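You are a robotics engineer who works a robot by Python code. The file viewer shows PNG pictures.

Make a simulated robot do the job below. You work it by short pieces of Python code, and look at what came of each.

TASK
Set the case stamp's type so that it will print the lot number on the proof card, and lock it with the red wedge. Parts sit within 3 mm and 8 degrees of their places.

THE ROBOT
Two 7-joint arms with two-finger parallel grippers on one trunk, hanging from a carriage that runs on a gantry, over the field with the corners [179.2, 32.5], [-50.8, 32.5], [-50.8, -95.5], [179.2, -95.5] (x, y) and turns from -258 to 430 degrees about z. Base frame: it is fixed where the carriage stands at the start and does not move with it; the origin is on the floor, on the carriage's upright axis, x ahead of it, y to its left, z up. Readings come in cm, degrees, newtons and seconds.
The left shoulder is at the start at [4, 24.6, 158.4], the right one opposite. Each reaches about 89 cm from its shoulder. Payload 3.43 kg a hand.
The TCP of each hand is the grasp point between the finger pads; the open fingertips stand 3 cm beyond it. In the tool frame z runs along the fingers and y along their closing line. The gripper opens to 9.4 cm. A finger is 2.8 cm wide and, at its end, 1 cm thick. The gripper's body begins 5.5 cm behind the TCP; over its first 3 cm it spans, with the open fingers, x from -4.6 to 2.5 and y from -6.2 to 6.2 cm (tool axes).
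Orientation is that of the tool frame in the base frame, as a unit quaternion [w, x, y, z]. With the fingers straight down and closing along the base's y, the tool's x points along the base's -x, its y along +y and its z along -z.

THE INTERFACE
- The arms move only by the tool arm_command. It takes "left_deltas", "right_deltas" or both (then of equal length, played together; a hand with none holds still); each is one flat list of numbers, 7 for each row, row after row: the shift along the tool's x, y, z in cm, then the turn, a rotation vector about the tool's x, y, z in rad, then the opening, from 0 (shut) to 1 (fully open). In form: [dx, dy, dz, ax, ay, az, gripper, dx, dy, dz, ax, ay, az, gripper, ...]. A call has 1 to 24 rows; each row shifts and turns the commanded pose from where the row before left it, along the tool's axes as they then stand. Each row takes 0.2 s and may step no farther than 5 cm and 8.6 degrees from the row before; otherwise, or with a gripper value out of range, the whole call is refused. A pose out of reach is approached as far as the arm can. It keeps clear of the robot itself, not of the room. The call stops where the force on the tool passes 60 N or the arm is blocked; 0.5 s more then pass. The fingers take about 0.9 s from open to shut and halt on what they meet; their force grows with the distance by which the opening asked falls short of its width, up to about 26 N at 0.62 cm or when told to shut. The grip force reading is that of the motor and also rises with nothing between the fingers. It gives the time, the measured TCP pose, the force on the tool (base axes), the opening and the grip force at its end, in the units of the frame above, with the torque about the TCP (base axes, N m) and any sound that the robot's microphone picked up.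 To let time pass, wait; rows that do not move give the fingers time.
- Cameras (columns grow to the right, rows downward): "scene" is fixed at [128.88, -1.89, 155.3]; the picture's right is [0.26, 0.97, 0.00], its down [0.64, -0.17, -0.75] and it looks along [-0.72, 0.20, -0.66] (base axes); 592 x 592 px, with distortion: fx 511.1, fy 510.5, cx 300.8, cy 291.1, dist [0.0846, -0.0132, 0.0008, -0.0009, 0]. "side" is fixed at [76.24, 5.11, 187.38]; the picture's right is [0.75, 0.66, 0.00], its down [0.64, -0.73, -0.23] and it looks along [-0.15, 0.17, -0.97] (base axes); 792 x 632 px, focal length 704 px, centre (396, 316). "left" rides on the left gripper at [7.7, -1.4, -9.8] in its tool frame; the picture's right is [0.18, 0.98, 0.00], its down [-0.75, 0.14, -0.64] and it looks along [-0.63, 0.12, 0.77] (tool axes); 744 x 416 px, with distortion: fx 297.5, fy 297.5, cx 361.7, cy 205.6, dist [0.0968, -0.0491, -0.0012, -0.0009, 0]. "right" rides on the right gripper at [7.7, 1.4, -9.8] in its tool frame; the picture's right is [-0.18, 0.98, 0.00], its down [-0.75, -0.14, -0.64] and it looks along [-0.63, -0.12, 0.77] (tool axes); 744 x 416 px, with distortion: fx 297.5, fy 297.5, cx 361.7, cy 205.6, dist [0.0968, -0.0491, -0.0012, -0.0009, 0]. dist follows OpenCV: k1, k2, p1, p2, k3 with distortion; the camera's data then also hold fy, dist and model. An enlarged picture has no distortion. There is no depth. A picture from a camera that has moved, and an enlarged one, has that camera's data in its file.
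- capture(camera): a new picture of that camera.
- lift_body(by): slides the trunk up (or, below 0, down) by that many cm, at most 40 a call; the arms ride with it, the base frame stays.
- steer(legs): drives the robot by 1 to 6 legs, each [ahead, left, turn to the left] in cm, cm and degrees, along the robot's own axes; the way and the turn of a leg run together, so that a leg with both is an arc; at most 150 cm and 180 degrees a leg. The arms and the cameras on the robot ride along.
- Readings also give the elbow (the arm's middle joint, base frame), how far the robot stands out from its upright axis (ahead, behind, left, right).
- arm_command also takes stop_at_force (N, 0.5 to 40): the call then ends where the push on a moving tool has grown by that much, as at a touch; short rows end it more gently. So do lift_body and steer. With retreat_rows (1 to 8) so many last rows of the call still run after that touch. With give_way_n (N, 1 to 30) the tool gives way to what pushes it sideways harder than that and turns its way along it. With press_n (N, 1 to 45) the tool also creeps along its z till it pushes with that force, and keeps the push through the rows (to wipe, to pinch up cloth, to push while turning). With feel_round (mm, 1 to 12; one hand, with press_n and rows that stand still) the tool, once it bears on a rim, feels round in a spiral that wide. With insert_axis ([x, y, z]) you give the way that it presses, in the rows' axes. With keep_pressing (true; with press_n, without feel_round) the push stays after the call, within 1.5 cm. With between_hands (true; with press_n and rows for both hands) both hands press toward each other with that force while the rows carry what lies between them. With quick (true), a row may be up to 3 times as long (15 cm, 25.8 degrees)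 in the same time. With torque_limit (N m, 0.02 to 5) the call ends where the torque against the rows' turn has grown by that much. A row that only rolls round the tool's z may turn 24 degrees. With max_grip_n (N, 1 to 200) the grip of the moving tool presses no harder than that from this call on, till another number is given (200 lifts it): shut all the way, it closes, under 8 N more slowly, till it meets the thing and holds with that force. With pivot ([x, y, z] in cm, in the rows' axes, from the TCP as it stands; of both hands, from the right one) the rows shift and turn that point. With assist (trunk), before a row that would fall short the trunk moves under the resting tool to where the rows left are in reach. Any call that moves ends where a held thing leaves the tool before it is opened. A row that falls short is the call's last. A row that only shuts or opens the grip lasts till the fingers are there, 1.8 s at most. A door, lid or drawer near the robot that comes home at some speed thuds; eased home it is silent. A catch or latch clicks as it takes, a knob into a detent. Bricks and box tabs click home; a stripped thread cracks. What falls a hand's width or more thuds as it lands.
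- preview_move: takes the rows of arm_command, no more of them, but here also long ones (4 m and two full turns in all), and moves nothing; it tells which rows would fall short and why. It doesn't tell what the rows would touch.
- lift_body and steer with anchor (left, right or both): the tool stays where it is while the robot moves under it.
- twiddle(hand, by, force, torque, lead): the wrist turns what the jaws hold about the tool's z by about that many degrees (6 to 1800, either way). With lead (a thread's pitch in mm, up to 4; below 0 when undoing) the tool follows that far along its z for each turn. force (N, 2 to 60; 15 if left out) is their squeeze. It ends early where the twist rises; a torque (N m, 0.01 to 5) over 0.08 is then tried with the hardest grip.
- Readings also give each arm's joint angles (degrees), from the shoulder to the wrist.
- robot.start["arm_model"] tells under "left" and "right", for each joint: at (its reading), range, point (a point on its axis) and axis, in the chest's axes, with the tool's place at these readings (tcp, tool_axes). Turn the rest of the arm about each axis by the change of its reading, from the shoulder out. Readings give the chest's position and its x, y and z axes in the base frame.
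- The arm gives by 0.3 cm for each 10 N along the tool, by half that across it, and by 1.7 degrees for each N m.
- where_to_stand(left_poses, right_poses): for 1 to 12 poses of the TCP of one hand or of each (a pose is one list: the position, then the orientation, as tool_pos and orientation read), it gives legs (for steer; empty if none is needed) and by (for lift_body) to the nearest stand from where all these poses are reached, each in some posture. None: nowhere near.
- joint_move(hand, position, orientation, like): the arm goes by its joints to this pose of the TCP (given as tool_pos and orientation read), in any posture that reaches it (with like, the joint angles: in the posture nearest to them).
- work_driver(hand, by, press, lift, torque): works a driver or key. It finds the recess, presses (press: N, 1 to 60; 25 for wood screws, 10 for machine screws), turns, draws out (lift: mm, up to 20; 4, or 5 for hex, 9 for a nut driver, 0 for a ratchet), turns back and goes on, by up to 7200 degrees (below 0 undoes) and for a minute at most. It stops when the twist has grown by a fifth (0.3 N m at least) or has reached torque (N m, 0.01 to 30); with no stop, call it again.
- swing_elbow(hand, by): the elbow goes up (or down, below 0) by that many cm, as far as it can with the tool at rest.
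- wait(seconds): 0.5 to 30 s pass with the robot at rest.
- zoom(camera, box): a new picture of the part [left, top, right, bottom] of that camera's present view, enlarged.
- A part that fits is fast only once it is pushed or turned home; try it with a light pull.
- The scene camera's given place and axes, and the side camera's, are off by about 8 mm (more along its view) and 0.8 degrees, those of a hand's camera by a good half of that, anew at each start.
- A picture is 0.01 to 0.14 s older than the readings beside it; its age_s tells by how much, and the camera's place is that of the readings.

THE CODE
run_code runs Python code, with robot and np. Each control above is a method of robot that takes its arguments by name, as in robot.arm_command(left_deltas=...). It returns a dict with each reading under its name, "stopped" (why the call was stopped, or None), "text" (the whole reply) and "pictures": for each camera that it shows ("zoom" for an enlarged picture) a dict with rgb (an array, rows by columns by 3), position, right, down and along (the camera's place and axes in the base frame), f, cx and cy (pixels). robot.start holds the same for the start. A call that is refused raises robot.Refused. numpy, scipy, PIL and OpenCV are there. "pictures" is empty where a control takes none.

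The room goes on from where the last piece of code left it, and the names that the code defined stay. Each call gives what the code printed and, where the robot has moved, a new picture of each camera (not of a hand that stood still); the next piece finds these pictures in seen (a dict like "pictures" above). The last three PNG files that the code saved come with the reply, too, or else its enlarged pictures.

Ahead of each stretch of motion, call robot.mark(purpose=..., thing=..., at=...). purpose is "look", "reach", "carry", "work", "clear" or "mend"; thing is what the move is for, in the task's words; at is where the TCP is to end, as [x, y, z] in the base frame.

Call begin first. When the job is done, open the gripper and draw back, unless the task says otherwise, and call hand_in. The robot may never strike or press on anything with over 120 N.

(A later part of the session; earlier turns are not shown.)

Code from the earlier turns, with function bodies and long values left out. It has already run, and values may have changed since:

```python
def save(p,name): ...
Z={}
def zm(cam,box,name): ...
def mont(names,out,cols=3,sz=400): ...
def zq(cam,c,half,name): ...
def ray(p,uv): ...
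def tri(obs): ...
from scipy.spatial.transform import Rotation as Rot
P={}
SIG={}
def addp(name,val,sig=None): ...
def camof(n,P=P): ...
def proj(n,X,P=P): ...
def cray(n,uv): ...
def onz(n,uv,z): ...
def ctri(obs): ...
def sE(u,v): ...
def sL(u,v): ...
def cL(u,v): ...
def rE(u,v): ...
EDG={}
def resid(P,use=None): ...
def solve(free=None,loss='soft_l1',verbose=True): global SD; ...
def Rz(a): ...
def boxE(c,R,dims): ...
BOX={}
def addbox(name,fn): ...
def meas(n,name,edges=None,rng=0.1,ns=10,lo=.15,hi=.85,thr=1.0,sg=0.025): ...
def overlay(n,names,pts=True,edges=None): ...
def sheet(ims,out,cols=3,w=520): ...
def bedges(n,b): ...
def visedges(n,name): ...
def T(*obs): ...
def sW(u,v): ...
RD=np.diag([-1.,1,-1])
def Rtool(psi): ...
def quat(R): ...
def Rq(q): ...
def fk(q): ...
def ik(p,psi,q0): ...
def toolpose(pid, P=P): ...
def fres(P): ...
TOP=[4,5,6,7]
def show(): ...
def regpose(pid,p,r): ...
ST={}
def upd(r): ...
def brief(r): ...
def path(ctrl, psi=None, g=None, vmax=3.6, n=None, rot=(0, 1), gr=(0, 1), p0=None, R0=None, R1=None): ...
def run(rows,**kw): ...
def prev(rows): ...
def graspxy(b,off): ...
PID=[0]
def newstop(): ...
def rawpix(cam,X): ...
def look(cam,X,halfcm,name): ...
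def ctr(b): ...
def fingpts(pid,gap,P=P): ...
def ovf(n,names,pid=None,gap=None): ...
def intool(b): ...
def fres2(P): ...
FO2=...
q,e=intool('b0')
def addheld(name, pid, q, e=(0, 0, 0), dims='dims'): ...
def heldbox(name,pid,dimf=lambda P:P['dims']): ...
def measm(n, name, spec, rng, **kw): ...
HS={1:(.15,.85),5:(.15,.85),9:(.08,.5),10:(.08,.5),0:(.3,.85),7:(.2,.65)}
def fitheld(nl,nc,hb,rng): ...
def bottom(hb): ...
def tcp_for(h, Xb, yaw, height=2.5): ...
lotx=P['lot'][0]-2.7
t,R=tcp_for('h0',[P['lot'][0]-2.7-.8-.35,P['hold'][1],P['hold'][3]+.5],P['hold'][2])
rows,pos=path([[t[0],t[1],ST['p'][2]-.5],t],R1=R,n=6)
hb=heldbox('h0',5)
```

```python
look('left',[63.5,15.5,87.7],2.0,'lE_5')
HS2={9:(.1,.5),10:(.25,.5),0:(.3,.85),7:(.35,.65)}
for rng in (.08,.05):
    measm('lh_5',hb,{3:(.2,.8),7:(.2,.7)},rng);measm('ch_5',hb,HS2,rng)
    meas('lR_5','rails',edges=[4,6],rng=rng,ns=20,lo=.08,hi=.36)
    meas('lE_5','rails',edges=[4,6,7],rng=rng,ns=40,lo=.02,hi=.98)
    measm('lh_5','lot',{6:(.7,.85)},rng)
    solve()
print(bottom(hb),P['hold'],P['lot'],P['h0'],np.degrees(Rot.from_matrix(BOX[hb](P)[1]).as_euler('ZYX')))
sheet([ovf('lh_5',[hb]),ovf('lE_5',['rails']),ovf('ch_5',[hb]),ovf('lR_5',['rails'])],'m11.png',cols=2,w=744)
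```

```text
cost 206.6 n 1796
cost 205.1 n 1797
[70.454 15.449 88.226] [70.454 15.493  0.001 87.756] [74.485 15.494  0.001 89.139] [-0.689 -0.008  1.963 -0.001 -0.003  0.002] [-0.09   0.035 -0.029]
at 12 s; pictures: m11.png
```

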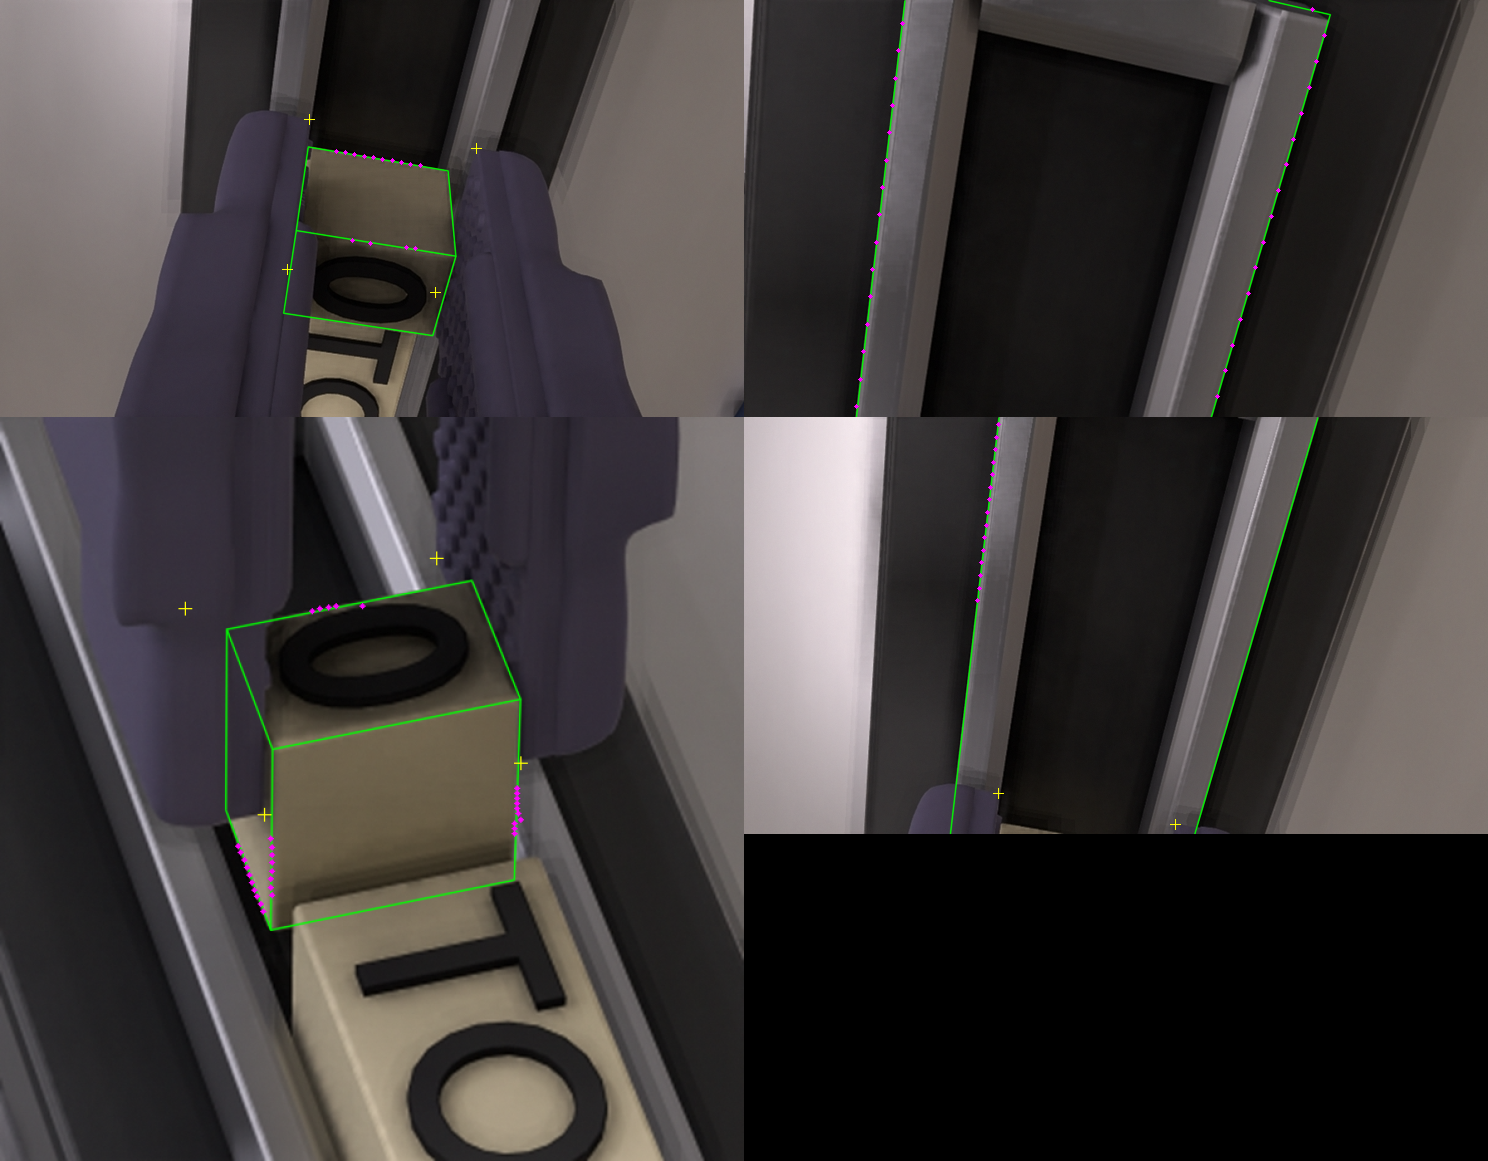

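```python
def setrows(hb,xt,zfloor,over=.2):
    B=bottom(hb);t,R=toolpose(PID[0]);yt=P['hold'][1]+(xt-P['hold'][0])*P['hold'][2]
    dx,dy,dz=xt-B[0],yt-B[1],zfloor+.14-B[2]
    Rb=BOX[hb](P)[1];dyaw=P['hold'][2]-Rot.from_matrix(Rb).as_euler('ZYX')[0]
    print('d',round(dx,3),round(dy,3),round(dz,3),'dyaw',round(np.degrees(dyaw),2))
    fx=[.42,.24,.16,.12,.06];fy=[1,0,0,0,0];fz=[.17,.28,.28,.17,.10]
    rows=[np.r_[R.T@[dx*a,dy*b,dz*c],0,0,0,0] for a,b,c in zip(fx,fy,fz)]
    if abs(dyaw)>.006: rows[0][5]=-dyaw
    rows+=[np.r_[R.T@[0,0,-.07],0,0,0,0]]*int(round((.14+over)/.07))
    return np.array(rows)
rows=setrows(hb,P['lot'][0]-2.7-.8-.03,P['lot'][3]-2.5)
r=run(rows,stop_at_force=3)
newstop();hb=heldbox('h0',6)
look('left',ctr(hb)+[0,0,0],3.2,'lh_6');look('scene',ctr(hb)+[0,0,.5],3.0,'ch_6')
print(bottom(hb))
sheet([ovf('lh_6',[hb,'rails']),ovf('ch_6',[hb,'lot'])],'m12.png',cols=2,w=744)
```

```text
d 0.501 0.045 -1.447 dyaw 0.14
t 13.7 stopped stopped in row 8 (left hand): the force on the tool changed by as much as was asked; the commanded pose now lies on the row's line, as far along as the tool got pos [70.28, 15.57, 91.08] yaw/tilt [-0.11  0.23 -0.11] F [-0.2, -0.1, 0.7] M [0.0, 0.0, 0.0] gap 2.31 grip 14.2 q [-4.0, -0.2, 3.4, 95.4, 5.2, -91.7, -8.5]
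stop 6 cam-derived tcp [70.139 15.699 91.064] reading [70.28 15.57 91.08]
[70.813 15.687 86.611]
at 14 s; pictures: scene, left, side, m12.png
```

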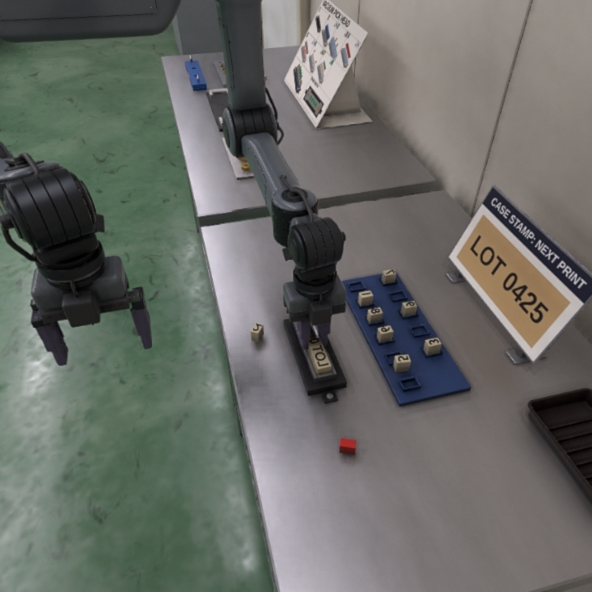

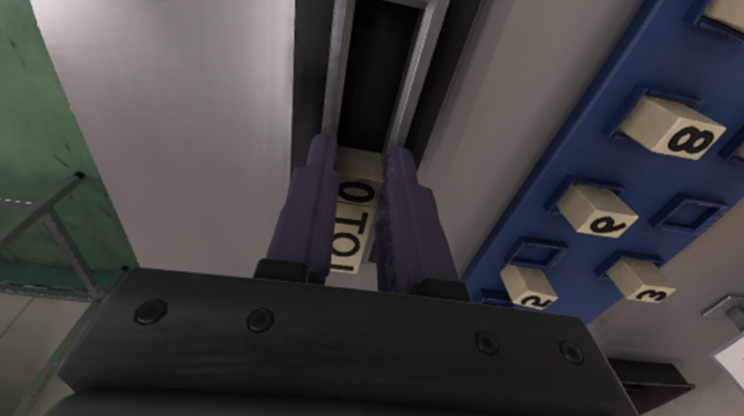

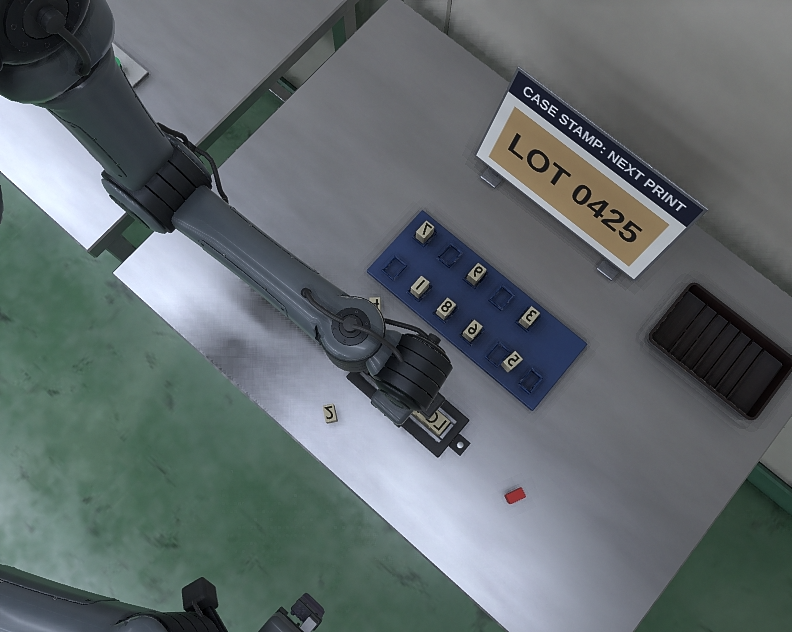

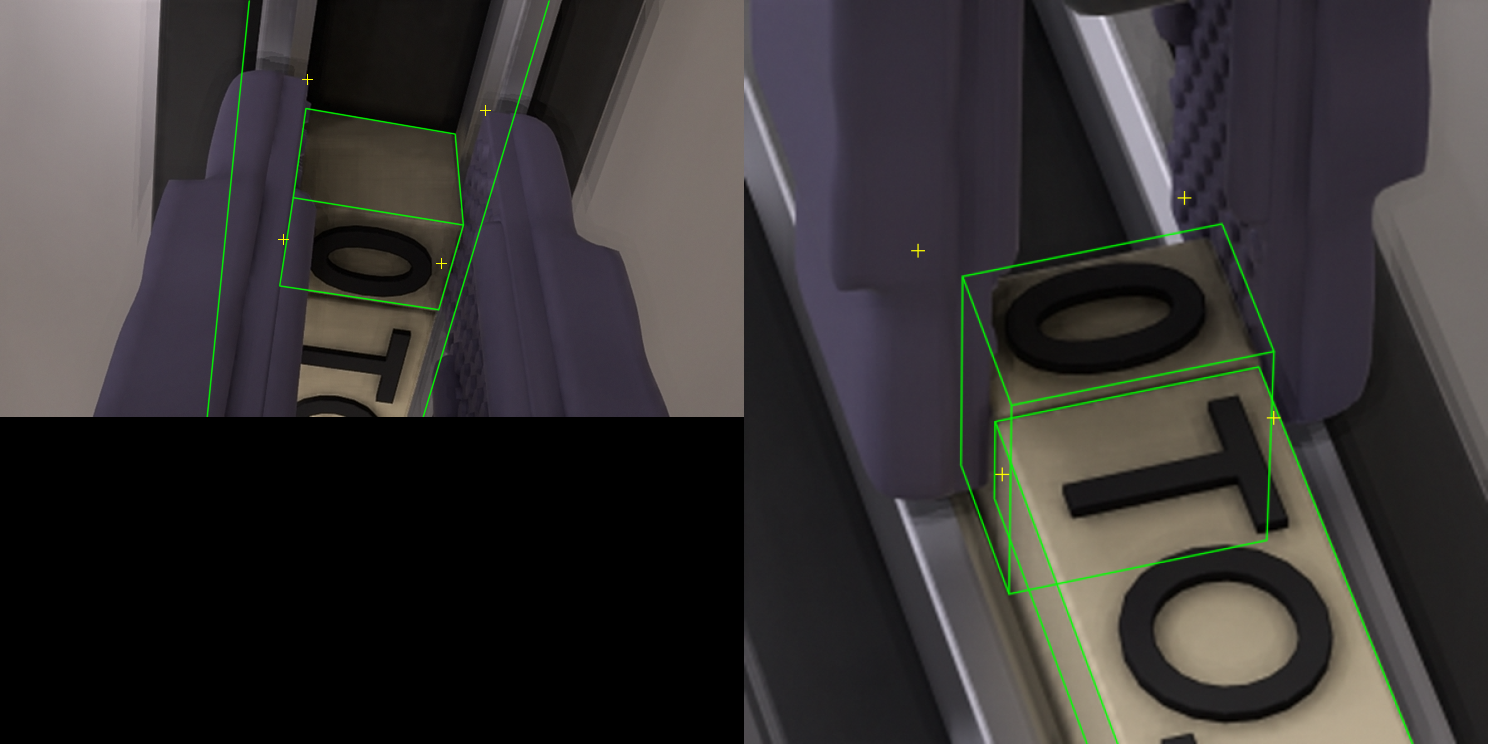

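```python
for rng in (.25,.08,.05):
    if rng<.2: measm('lh_6',hb,{3:(.2,.8)},rng);measm('ch_6',hb,{7:(.3,.75)},rng)
    meas('lh_6','rails',edges=[4,6],rng=rng,ns=30,lo=.2,hi=.8)
    i_,q_,s_=EDG[('lh_6','rails')];m=q_[:,1]<np.where(i_==4,55,95);EDG[('lh_6','rails')]=(i_[m],q_[m],s_)
    solve()
print(bottom(hb),P['hold'],P['lot'],toolpose(6)[0])
sheet([ovf('lh_6',[hb,'rails']),ovf('ch_6',[hb,'lot'])],'m13.png',cols=2,w=744)
ST['p'],ST['R']=toolpose(6);p=ST['p']
xy,a=graspxy('b4',0.72)
g0=ST['g'];ST['g']=3.4/9.4
rows,pos=path([p+[0,0,4.5],[*xy,96],[*xy,92]],psi=a,g=4.2,rot=(.1,.97));prev(rows);ST['g']=g0;print(pos,a)
```

```text
cost 208.2 n 1812
cost 208.6 n 1833
cost 208.7 n 1834
[70.904 15.553 86.629] [70.436 15.528  0.001 87.765] [74.463 15.53   0.001 89.147] [70.226 15.571 91.077]
22 every row is in reach
[[70.226 15.571 91.077]
 [70.225 15.571 91.178]
 [70.214 15.579 91.481]
 [70.16  15.613 91.984]
 [70.004 15.712 92.667]
 [69.652 15.937 93.475]
 [69.03  16.334 94.27 ]
 [68.239 16.839 94.866]
 [67.366 17.396 95.273]
 [66.454 17.978 95.539]
 [65.525 18.571 95.699]
 [64.589 19.168 95.779]
 [63.65  19.767 95.798]
 [62.712 20.366 95.753]
 [61.779 20.961 95.623]
 [60.865 21.545 95.374]
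 [59.997 22.098 94.952]
 [59.262 22.567 94.306]
 [58.816 22.852 93.569]
 [58.613 22.982 92.904]
 [58.544 23.026 92.405]
 [58.529 23.035 92.101]
 [58.528 23.036 92.   ]] -138.77469974278614
at 14 s; pictures: scene, side, m13.png
```

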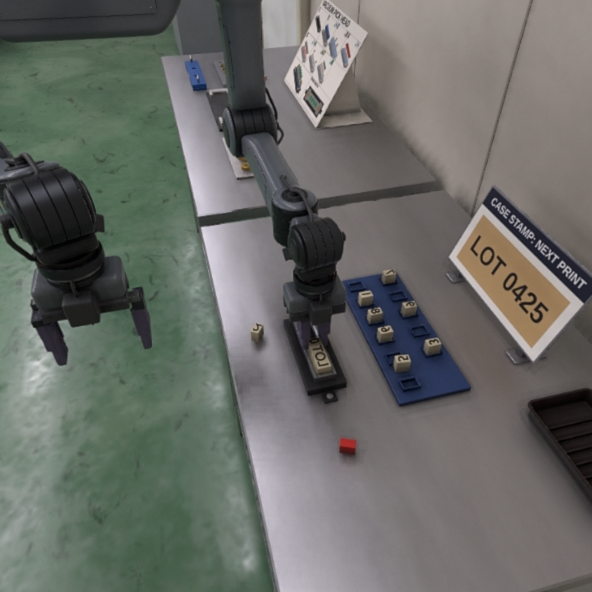

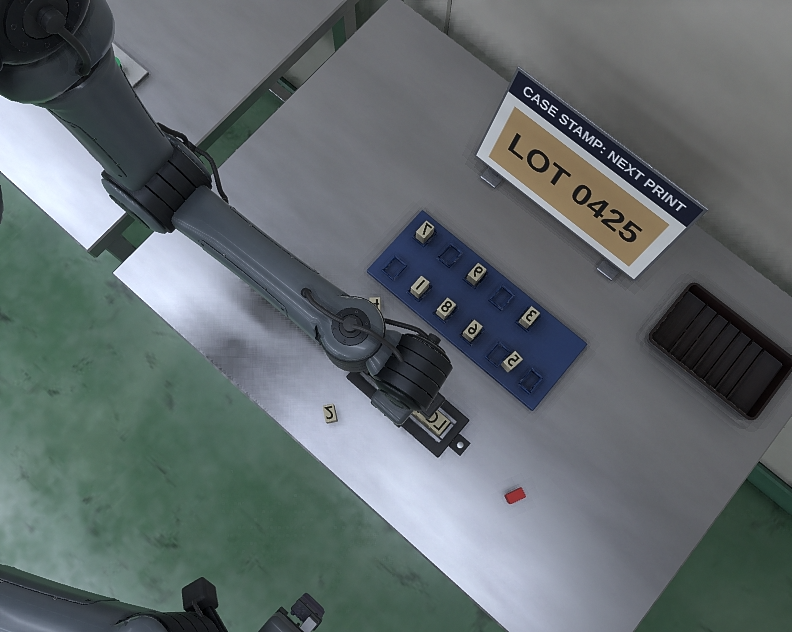

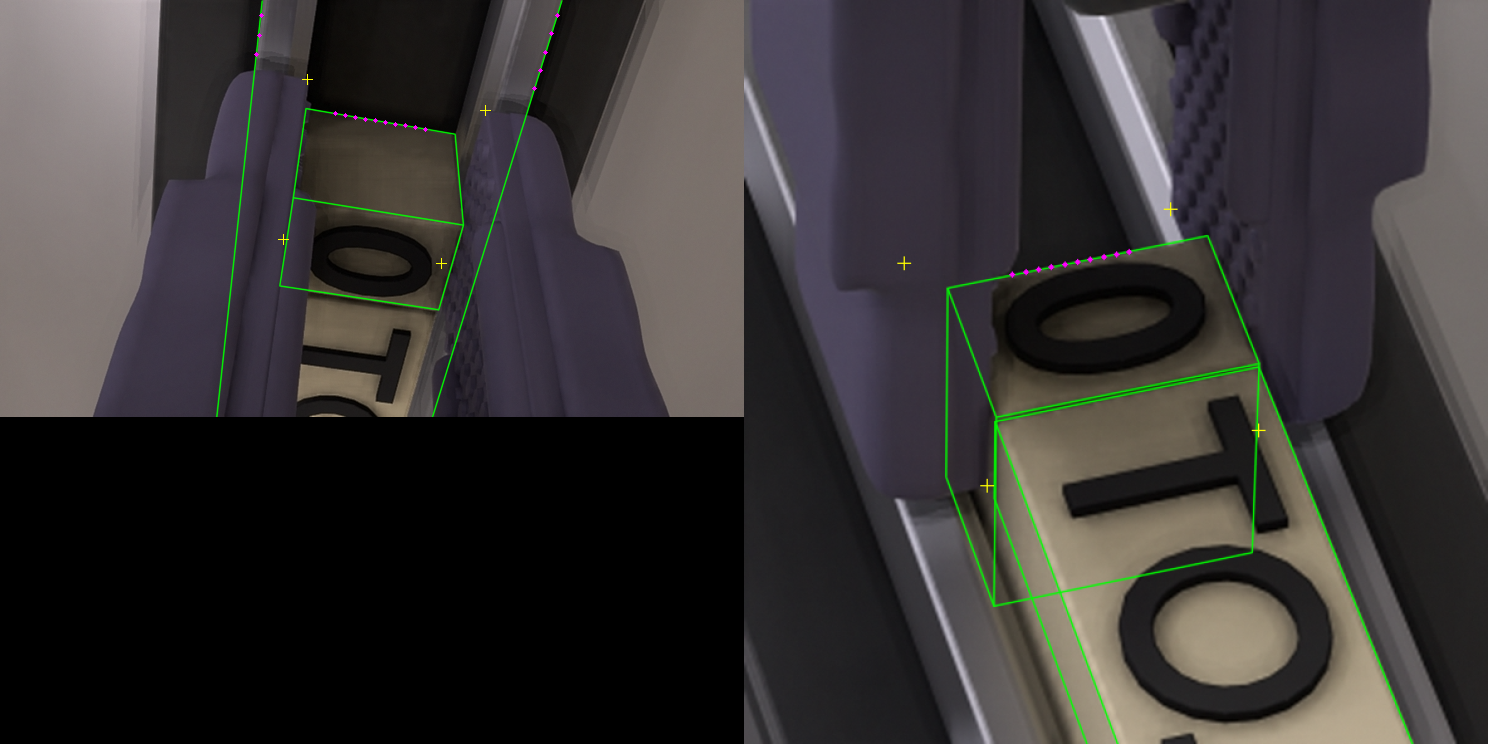

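```python
def release(thing,up=2.4,gap=3.4):
    p=ST['p'].copy();robot.mark(purpose='clear',thing=thing,at=[float(p[0]),float(p[1]),float(p[2]+up)])
    g=gap/9.4
    return run([[0,0,0,0,0,0,g],[0,0,-up*.2,0,0,0,g],[0,0,-up*.4,0,0,0,g],[0,0,-up*.4,0,0,0,g]])
p,R=toolpose(6);ST['p']=p
r=release('type 0')
ST['p']=p+[0,0,2.4];p=ST['p']
xy,a=graspxy('b4',0.72)
robot.mark(purpose='reach',thing='type 4',at=[*map(float,xy),89.5])
rows,pos=path([p+[-2,1.2,1.6],[*xy,95],[*xy,92]],psi=a,g=4.2,rot=(0,1));print(len(rows))
r=run(rows)
newstop()
look('left',ctr('b4'),3.0,'l4_7');look('scene',ctr('b4')+[0,0,1.5],3.5,'c4_7');look('side',[69,15.5,89],5,'sS_7');look('scene',[70.5,15.5,89],3.5,'cS_7')
sheet([ovf('l4_7',['b4']),Z['sS_7']['rgb'].astype(np.uint8),ovf('c4_7',['b4']),Z['cS_7']['rgb'].astype(np.uint8)],'m14.png',cols=2,w=640)
```

```text
t 15.4 stopped None pos [70.28, 15.67, 93.49] yaw/tilt [-0.11  0.23 -0.11] F [-0.1, -0.2, -0.1] M [0.02, 0.0, 0.01] gap 3.4 grip 0.0 q [-4.0, 0.2, 3.4, 99.1, 5.2, -95.5, -8.5]
19
t 20.1 stopped None pos [58.81, 22.98, 92.02] yaw/tilt [-138.89    0.04   -0.11] F [0.3, -0.3, 0.0] M [0.01, 0.01, 0.0] gap 4.24 grip 0.0 q [-13.9, -11.5, 34.5, 109.4, -45.7, -92.0, -129.1]
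stop 7 cam-derived tcp [58.45  23.079 92.077] reading [58.81 22.98 92.02]
at 20 s; pictures: scene, left, side, m14.png
```

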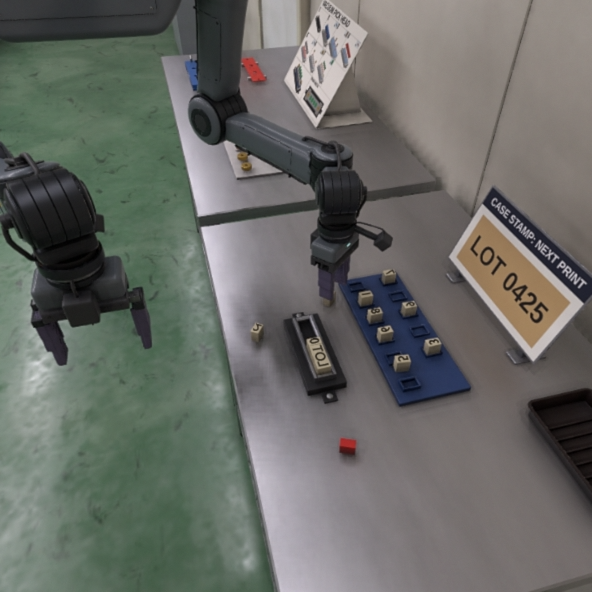

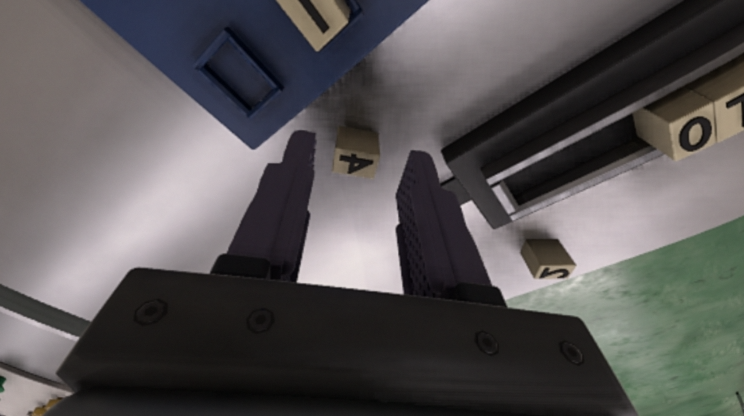

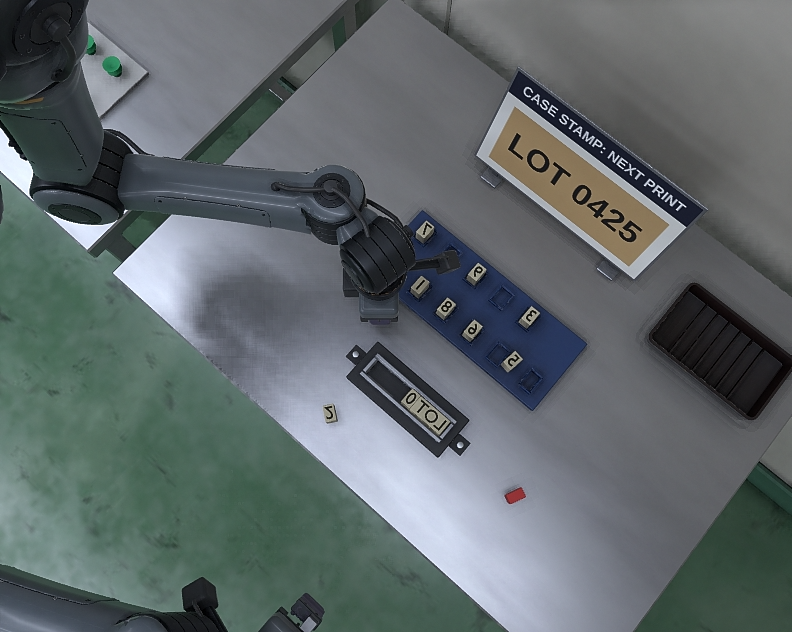

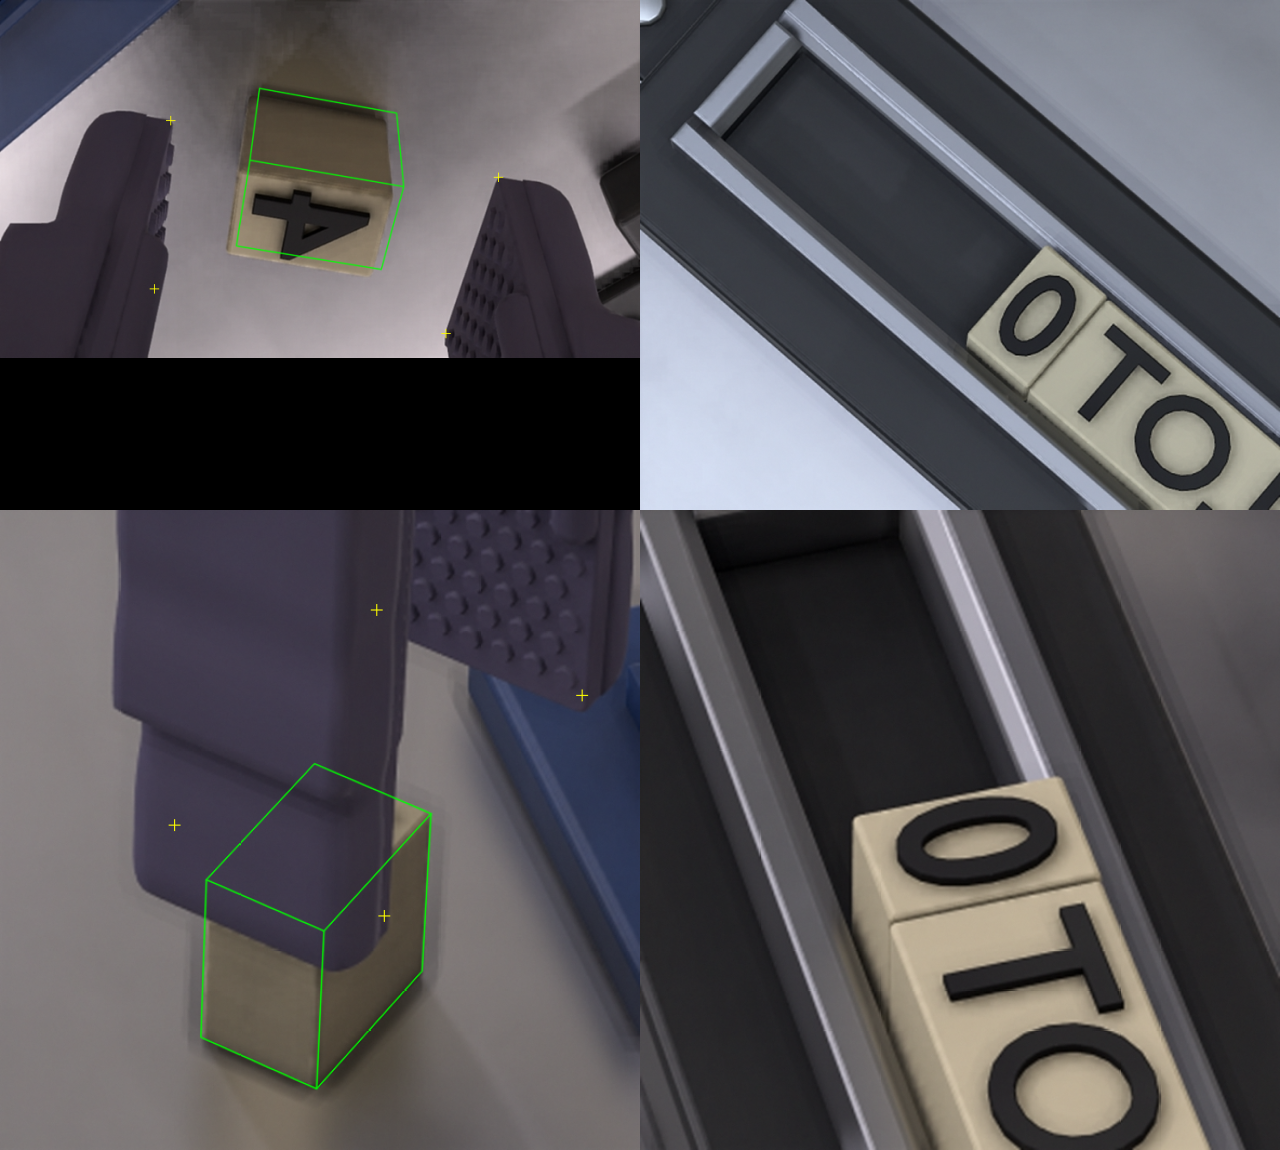

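```python
for k_ in SIG:
    if k_.startswith('pose_'): SIG[k_][3:]=.1
_reg=regpose
def regpose(pid,p,r): _reg(pid,p,r);SIG['pose_left_%d'%pid][3:]=.1
def addplaced(name,x,y=None,dimf=lambda P:P['dims']):
    addp(name,[x,P['hold'][1] if y is None else y,0.0,P['lot'][3]],[.3,.1,.05,.1])
    addbox(name,lambda P:(np.r_[P[name][:2],P[name][3]-dimf(P)[2]],Rz(P[name][2]),dimf(P)))
addplaced('p0',70.92)
def active():  # keep the solve quick
    return list(P)
FO2+=[('c4_7',7,4.24,1,-1,(581*592/640,(710-510)*592/640))]
for rng in (.25,.08,.05):
    meas('l4_7','b4',rng=rng)
    if rng<.2:
        for n in ('sS_7','cS_7'): meas(n,'p0',edges=[4,6,7],rng=rng)
    solve()
print(P['p0'],P['lot'],P['hold'],P['b4'],toolpose(7)[0]);q,e=intool('b4');print(q,e)
sheet([ovf('l4_7',['b4']),overlay('sS_7',['p0'],edges=TOP),ovf('c4_7',['b4']),overlay('cS_7',['p0'],edges=TOP)],'m15.png',cols=2,w=640)
```

```text
cost 304.2 n 1918
cost 234.5 n 1968
cost 223.9 n 1972
[70.92  15.554 -0.005 89.142] [74.461 15.515  0.001 89.171] [70.434 15.514  0.001 87.79 ] [57.986 22.548 -2.422] [58.627 23.027 92.025]
[-0.791 -0.054  4.491] [-0.054  0.076  0.125]
at 20 s; pictures: m15.png
```

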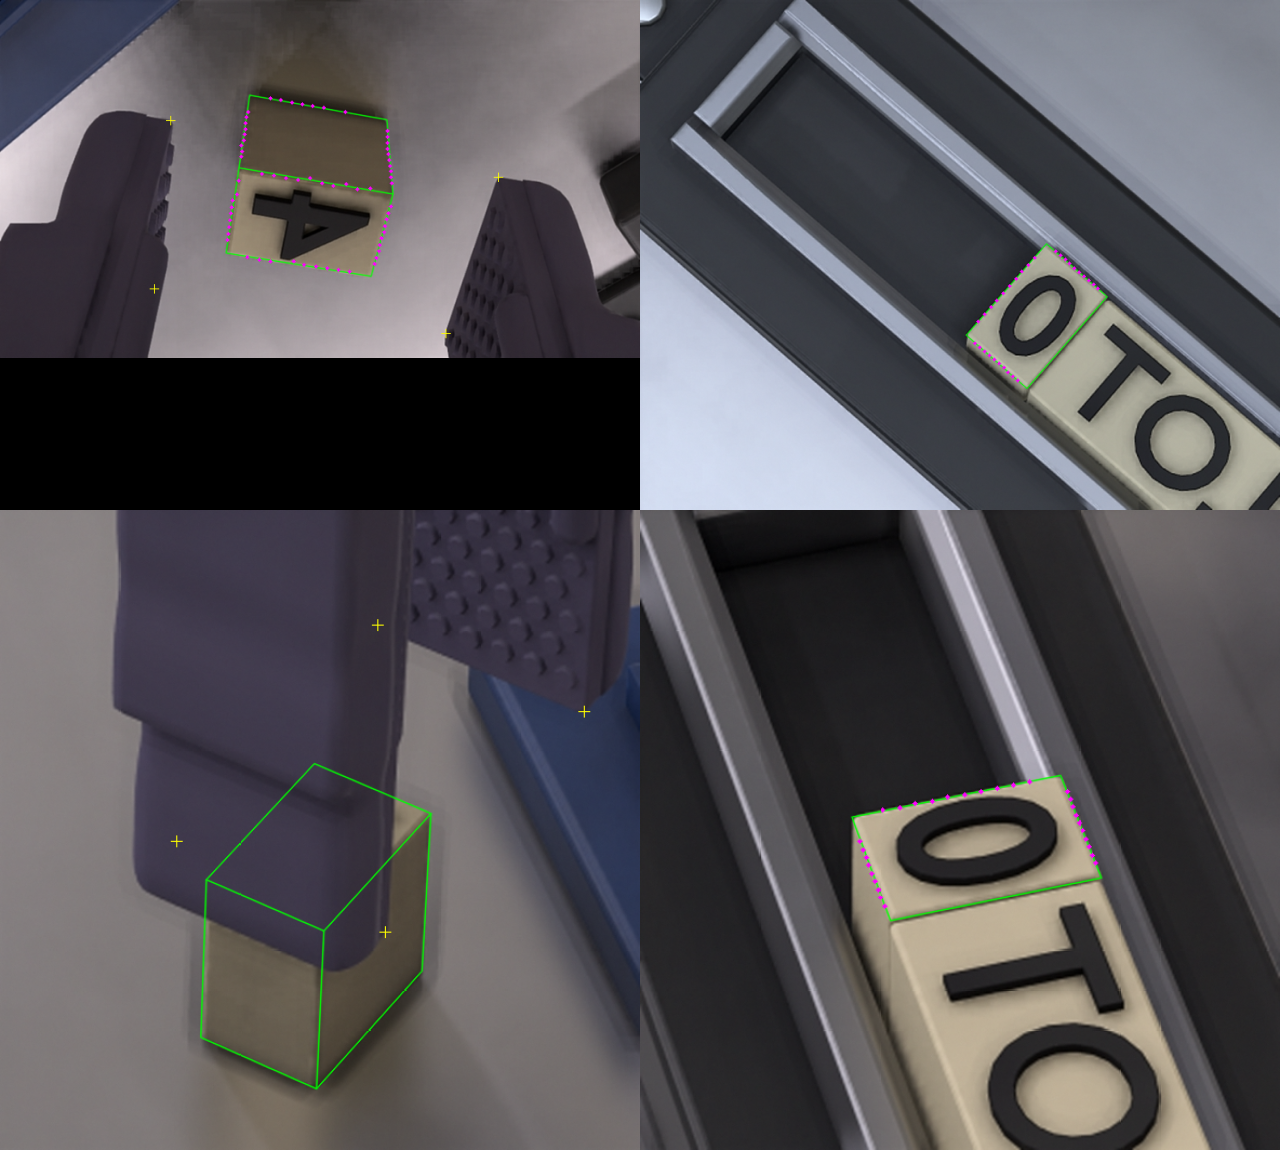

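```python
def grasp(b,want=(-0.72,0,2.0),g2=3.3):
    q,e=intool(b);d=q-np.array(want);print('d',d,'yaw',e[0])
    g=ST['g'];g2=g2/9.4;az=-np.radians(e[0]) if abs(e[0])>.5 else 0
    rows=[[*(d*[.7,.7,.4]),0,0,az,g-(g-g2)*.4],[*(d*[.3,.3,.4]),0,0,0,g-(g-g2)*.8],[0,0,d[2]*.2,0,0,0,g2],[0,0,0,0,0,0,0]]
    return run(rows,max_grip_n=16)
r=grasp('b4')
newstop();n=look('left',ctr('b4'),2.5,'l4_8');look('scene',ctr('b4')+[0,0,.5],2.5,'c4_8')
for rng in (.25,.07): measm('l4_8','b4',{3:(.25,.75),7:(.25,.75),5:(.3,.8)},rng);solve()
q,e=intool('b4');print(q,e)
sheet([ovf('l4_8',['b4']),ovf('c4_8',['b4'])],'m16.png',cols=2,w=640)
```

```text
d [-0.071 -0.054  2.491] yaw -0.05408956943092995
t 21.7 stopped None pos [58.31, 23.12, 89.47] yaw/tilt [-138.89   -0.07   -0.15] F [0.2, -0.4, 0.4] M [0.01, -0.03, -0.01] gap 2.32 grip 14.6 q [-15.9, -7.0, 30.6, 105.1, -44.4, -87.1, -125.6]
stop 8 cam-derived tcp [58.183 23.18  89.389] reading [58.31 23.12 89.47]
cost 296.4 n 2006
cost 230.7 n 2007
[-0.629  0.262  1.915] [-0.06   0.169  0.249]
at 22 s; pictures: scene, left, side, m16.png
```

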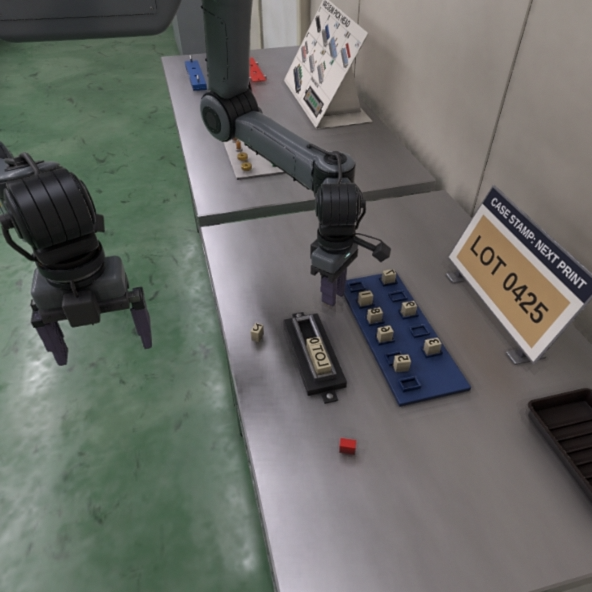

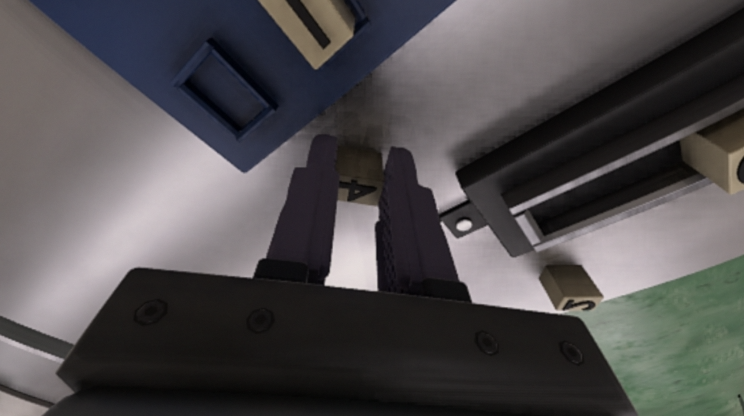

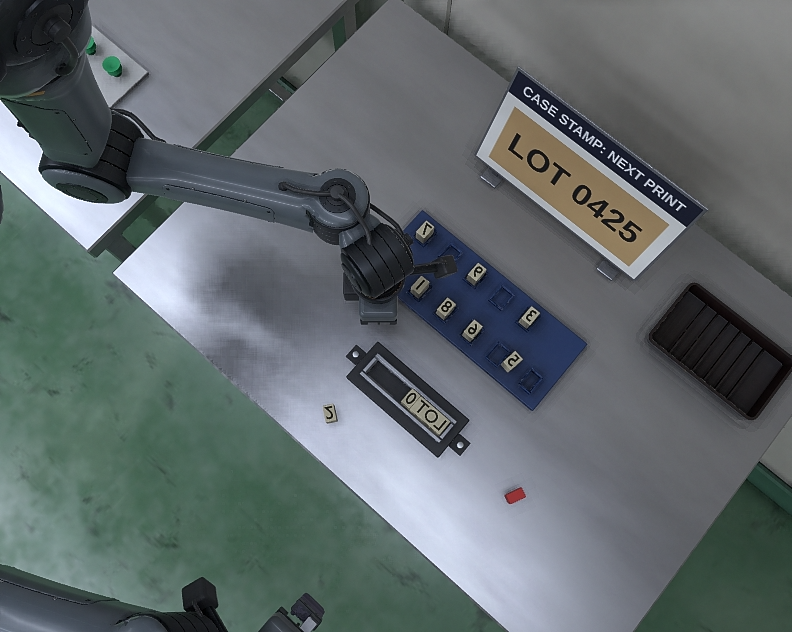

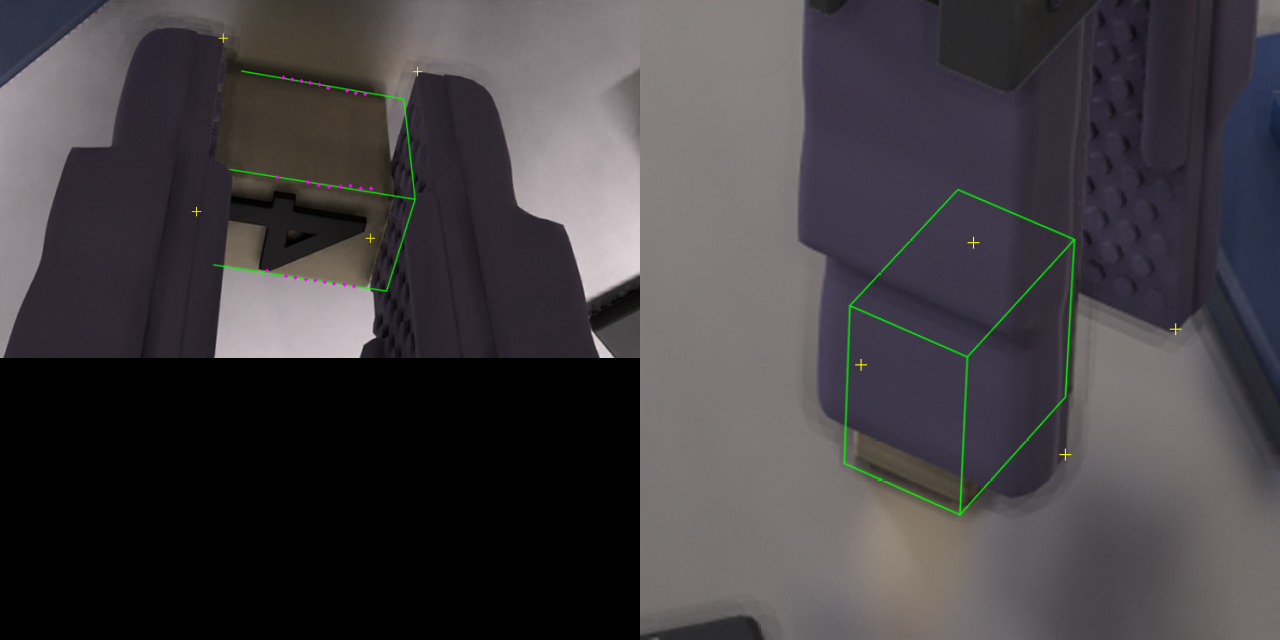

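```python
EDG.pop(('l4_8','b4'))
def takeheld(h,nl,q,e,dimf=lambda P:P['dims']):
    addp(h,np.r_[q[0],0,q[2],0,np.radians(e[1]),0],[.15,.03,.15,.004,.004,.004])
    hb=heldbox(h,PID[0],dimf)
    for rng in (.1,.06): measm(nl,hb,{3:(.2,.8),5:(.3,.8),7:(.25,.75)},rng);solve(free=[h],verbose=False)
    print(h,P[h]);return hb
solve()
hb=takeheld('h4','l4_8',q,e)
def carry(h,thing,xt,gapx=.45,zc=95.2,height=2.5,rot=(.05,.87),hov=.5,vmax=3.6,p=None):
    t,R=tcp_for(h,[xt-gapx,P['hold'][1],P['hold'][3]+hov],P['hold'][2],height)
    ST['p'],ST['R']=toolpose(PID[0]);p=ST['p']
    robot.mark(purpose='carry',thing=thing,at=[float(t[0]+gapx),float(t[1]),91.1])
    rows,pos=path([[p[0],p[1],zc],[t[0]-.3,t[1],zc+.6],t],R1=R,rot=rot,vmax=vmax);prev(rows);print(t);return rows,pos
rows,pos=carry('h4','type 4',P['p0'][0]-1.6);print(pos)
r=run(rows)
newstop();hb=heldbox('h4',PID[0]);k9=PID[0]
def hoverpics(hb):
    i=PID[0];look('left',ctr(hb)+[-1,0,-.5],3.6,'lh_%d'%i);look('scene',ctr(hb)+[0,0,-.3],3.2,'ch_%d'%i);look('left',[64.3,15.5,87.7],2.4,'lE_%d'%i)
    return 'lh_%d'%i,'ch_%d'%i,'lE_%d'%i
nl,nc,ne=hoverpics(hb)
sheet([ovf(nl,[hb,'rails']),ovf(ne,['rails']),ovf(nc,[hb,'p0'])],'m17.png',cols=2,w=744)
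```

```text
cost 224.7 n 1981
h4 [-0.654 -0.     1.935 -0.001  0.004  0.001]
23 every row is in reach
[68.207 15.514 92.722]
[[58.265 23.139 89.442]
 [58.265 23.139 89.53 ]
 [58.27  23.136 89.795]
 [58.289 23.12  90.235]
 [58.347 23.075 90.849]
 [58.479 22.97  91.625]
 [58.743 22.761 92.528]
 [59.16  22.431 93.391]
 [59.715 21.992 94.116]
 [60.379 21.468 94.674]
 [61.112 20.888 95.068]
 [61.882 20.279 95.322]
 [62.67  19.655 95.463]
 [63.465 19.027 95.519]
 [64.263 18.4   95.521]
 [65.062 17.776 95.46 ]
 [65.857 17.163 95.309]
 [66.633 16.574 95.029]
 [67.319 16.07  94.579]
 [67.787 15.744 94.03 ]
 [68.043 15.584 93.493]
 [68.156 15.527 93.071]
 [68.197 15.515 92.81 ]
 [68.207 15.514 92.722]]
t 26.6 stopped None pos [68.46, 15.41, 92.93] yaw/tilt [ 0.12 -0.57 -0.12] F [-0.3, -0.3, -1.4] M [0.01, -0.02, 0.01] gap 2.32 grip 14.4 q [-7.5, 0.9, 0.5, 101.7, 14.3, -93.7, -14.4]
stop 9 cam-derived tcp [68.428 15.348 92.966] reading [68.46 15.41 92.93]
at 27 s; pictures: scene, left, side, m17.png
```

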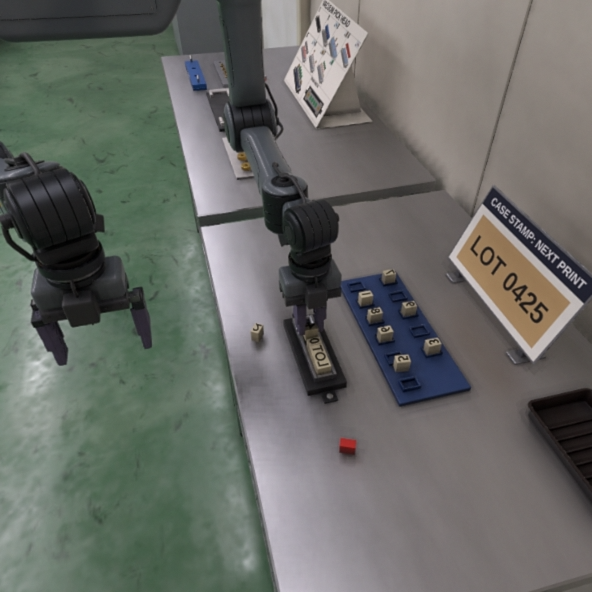

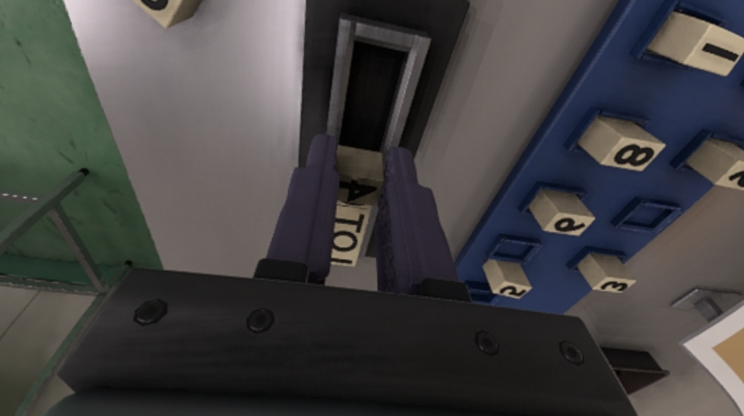

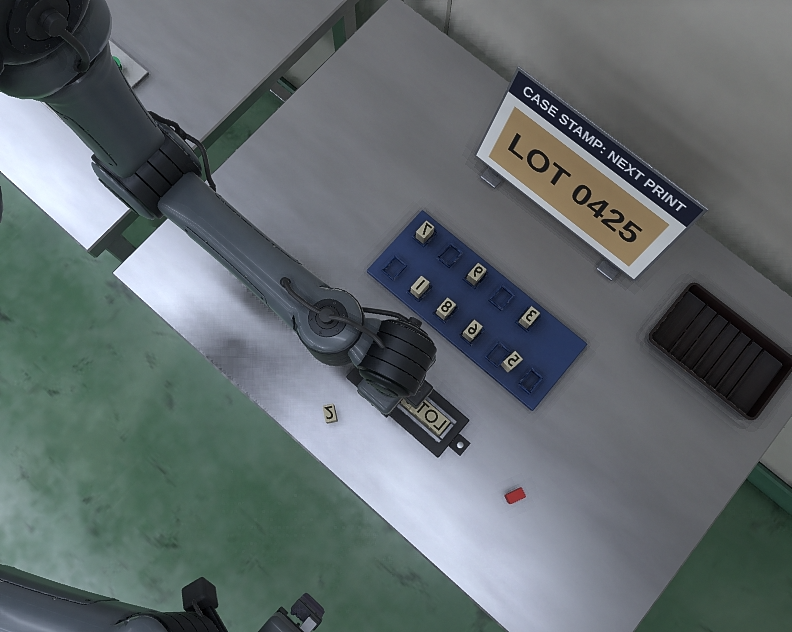

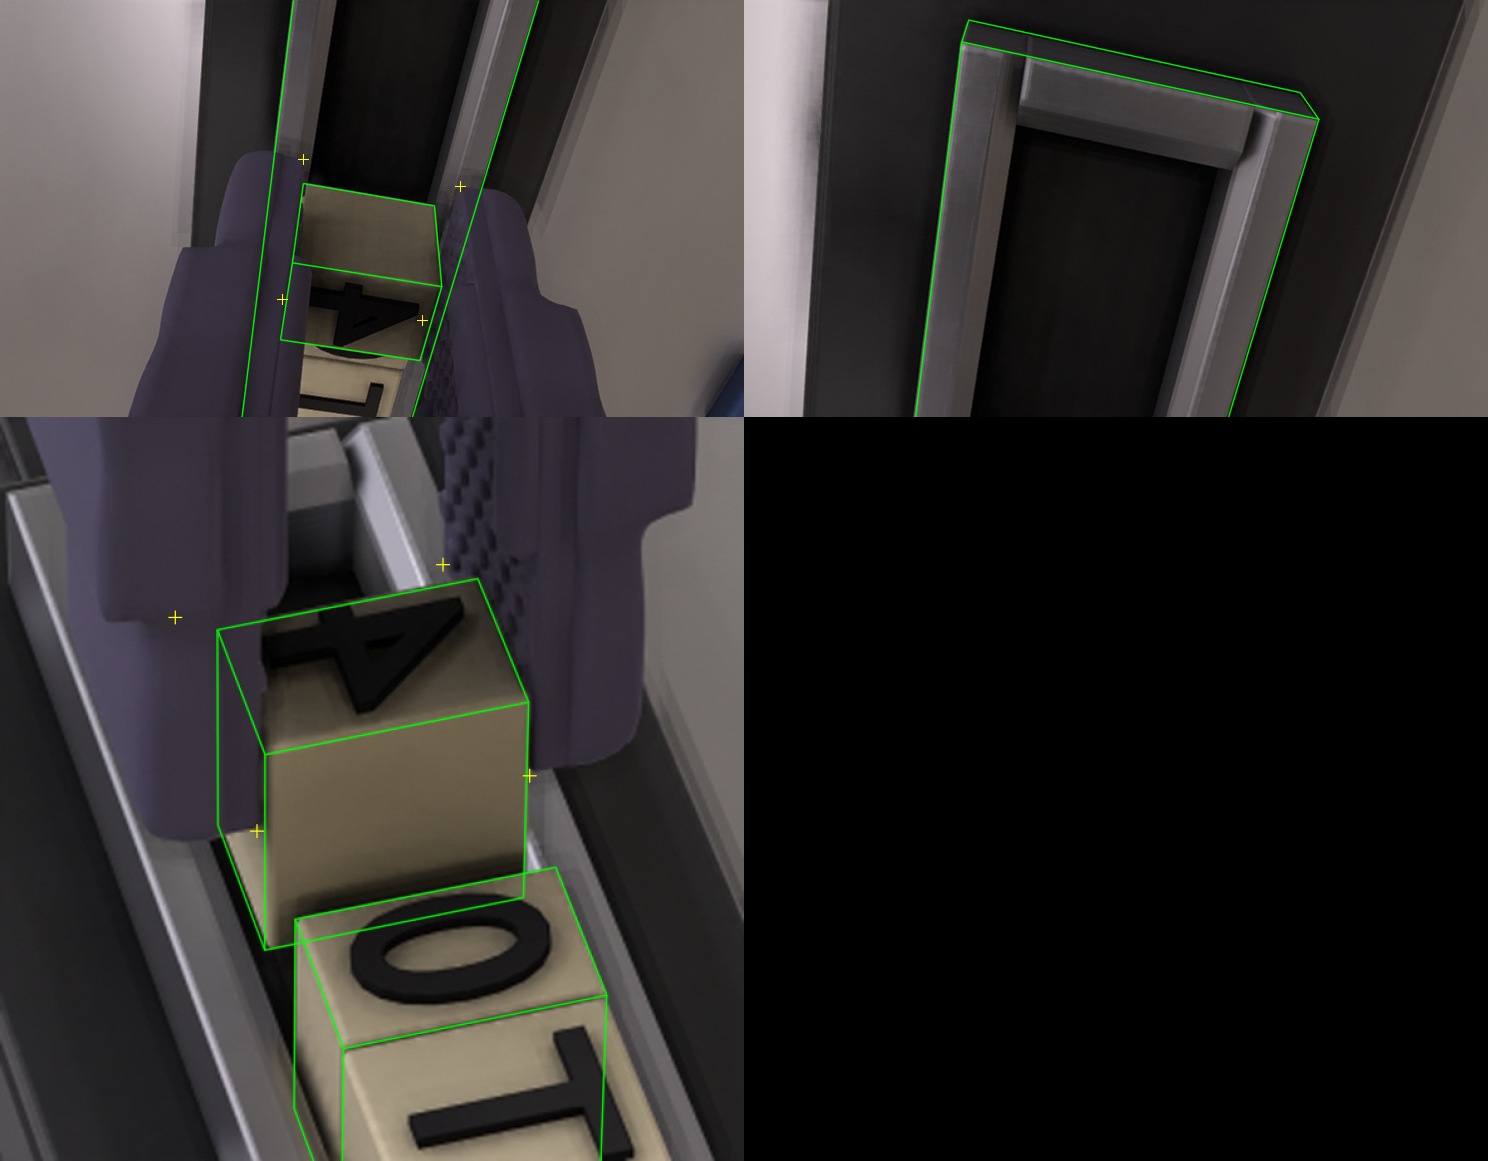

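```python
def fithover(hb,nl,nc,ne,hs=None):
    hs=hs or {9:(.1,.5),10:(.3,.55),0:(.3,.85),7:(.3,.65)}
    for rng in (.2,.07,.05):
        if rng<.1: measm(nl,hb,{3:(.2,.8)},rng);measm(nc,hb,hs,rng)
        measm(ne,'rails',{4:(.02,.2),6:(.8,.98),7:(.05,.95)},rng if rng>.1 else rng,ns=14)
        solve()
    print('bottom',bottom(hb),'rot',np.degrees(Rot.from_matrix(BOX[hb](P)[1]).as_euler('ZYX')),'hold',P['hold'],'tcp',toolpose(PID[0])[0])
fithover(hb,nl,nc,ne);print(P['h4'],P['p0'])
sheet([ovf(nl,[hb]),ovf(ne,['rails']),ovf(nc,[hb])],'m18.png',cols=2,w=600)
rows=setrows(hb,P['p0'][0]-1.6-.03,P['lot'][3]-2.5)
```

```text
cost 232.2 n 2061
cost 237.9 n 2110
cost 234.9 n 2109
bottom [69.091 15.378 88.563] rot [-0.025 -0.268 -0.055] hold [70.44  15.517  0.001 87.789] tcp [68.428 15.375 92.956]
[-0.633  0.007  1.912 -0.001  0.005  0.   ] [70.926 15.557 -0.005 89.141]
d 0.206 0.138 -1.753 dyaw 0.09
at 27 s; pictures: m18.png
```

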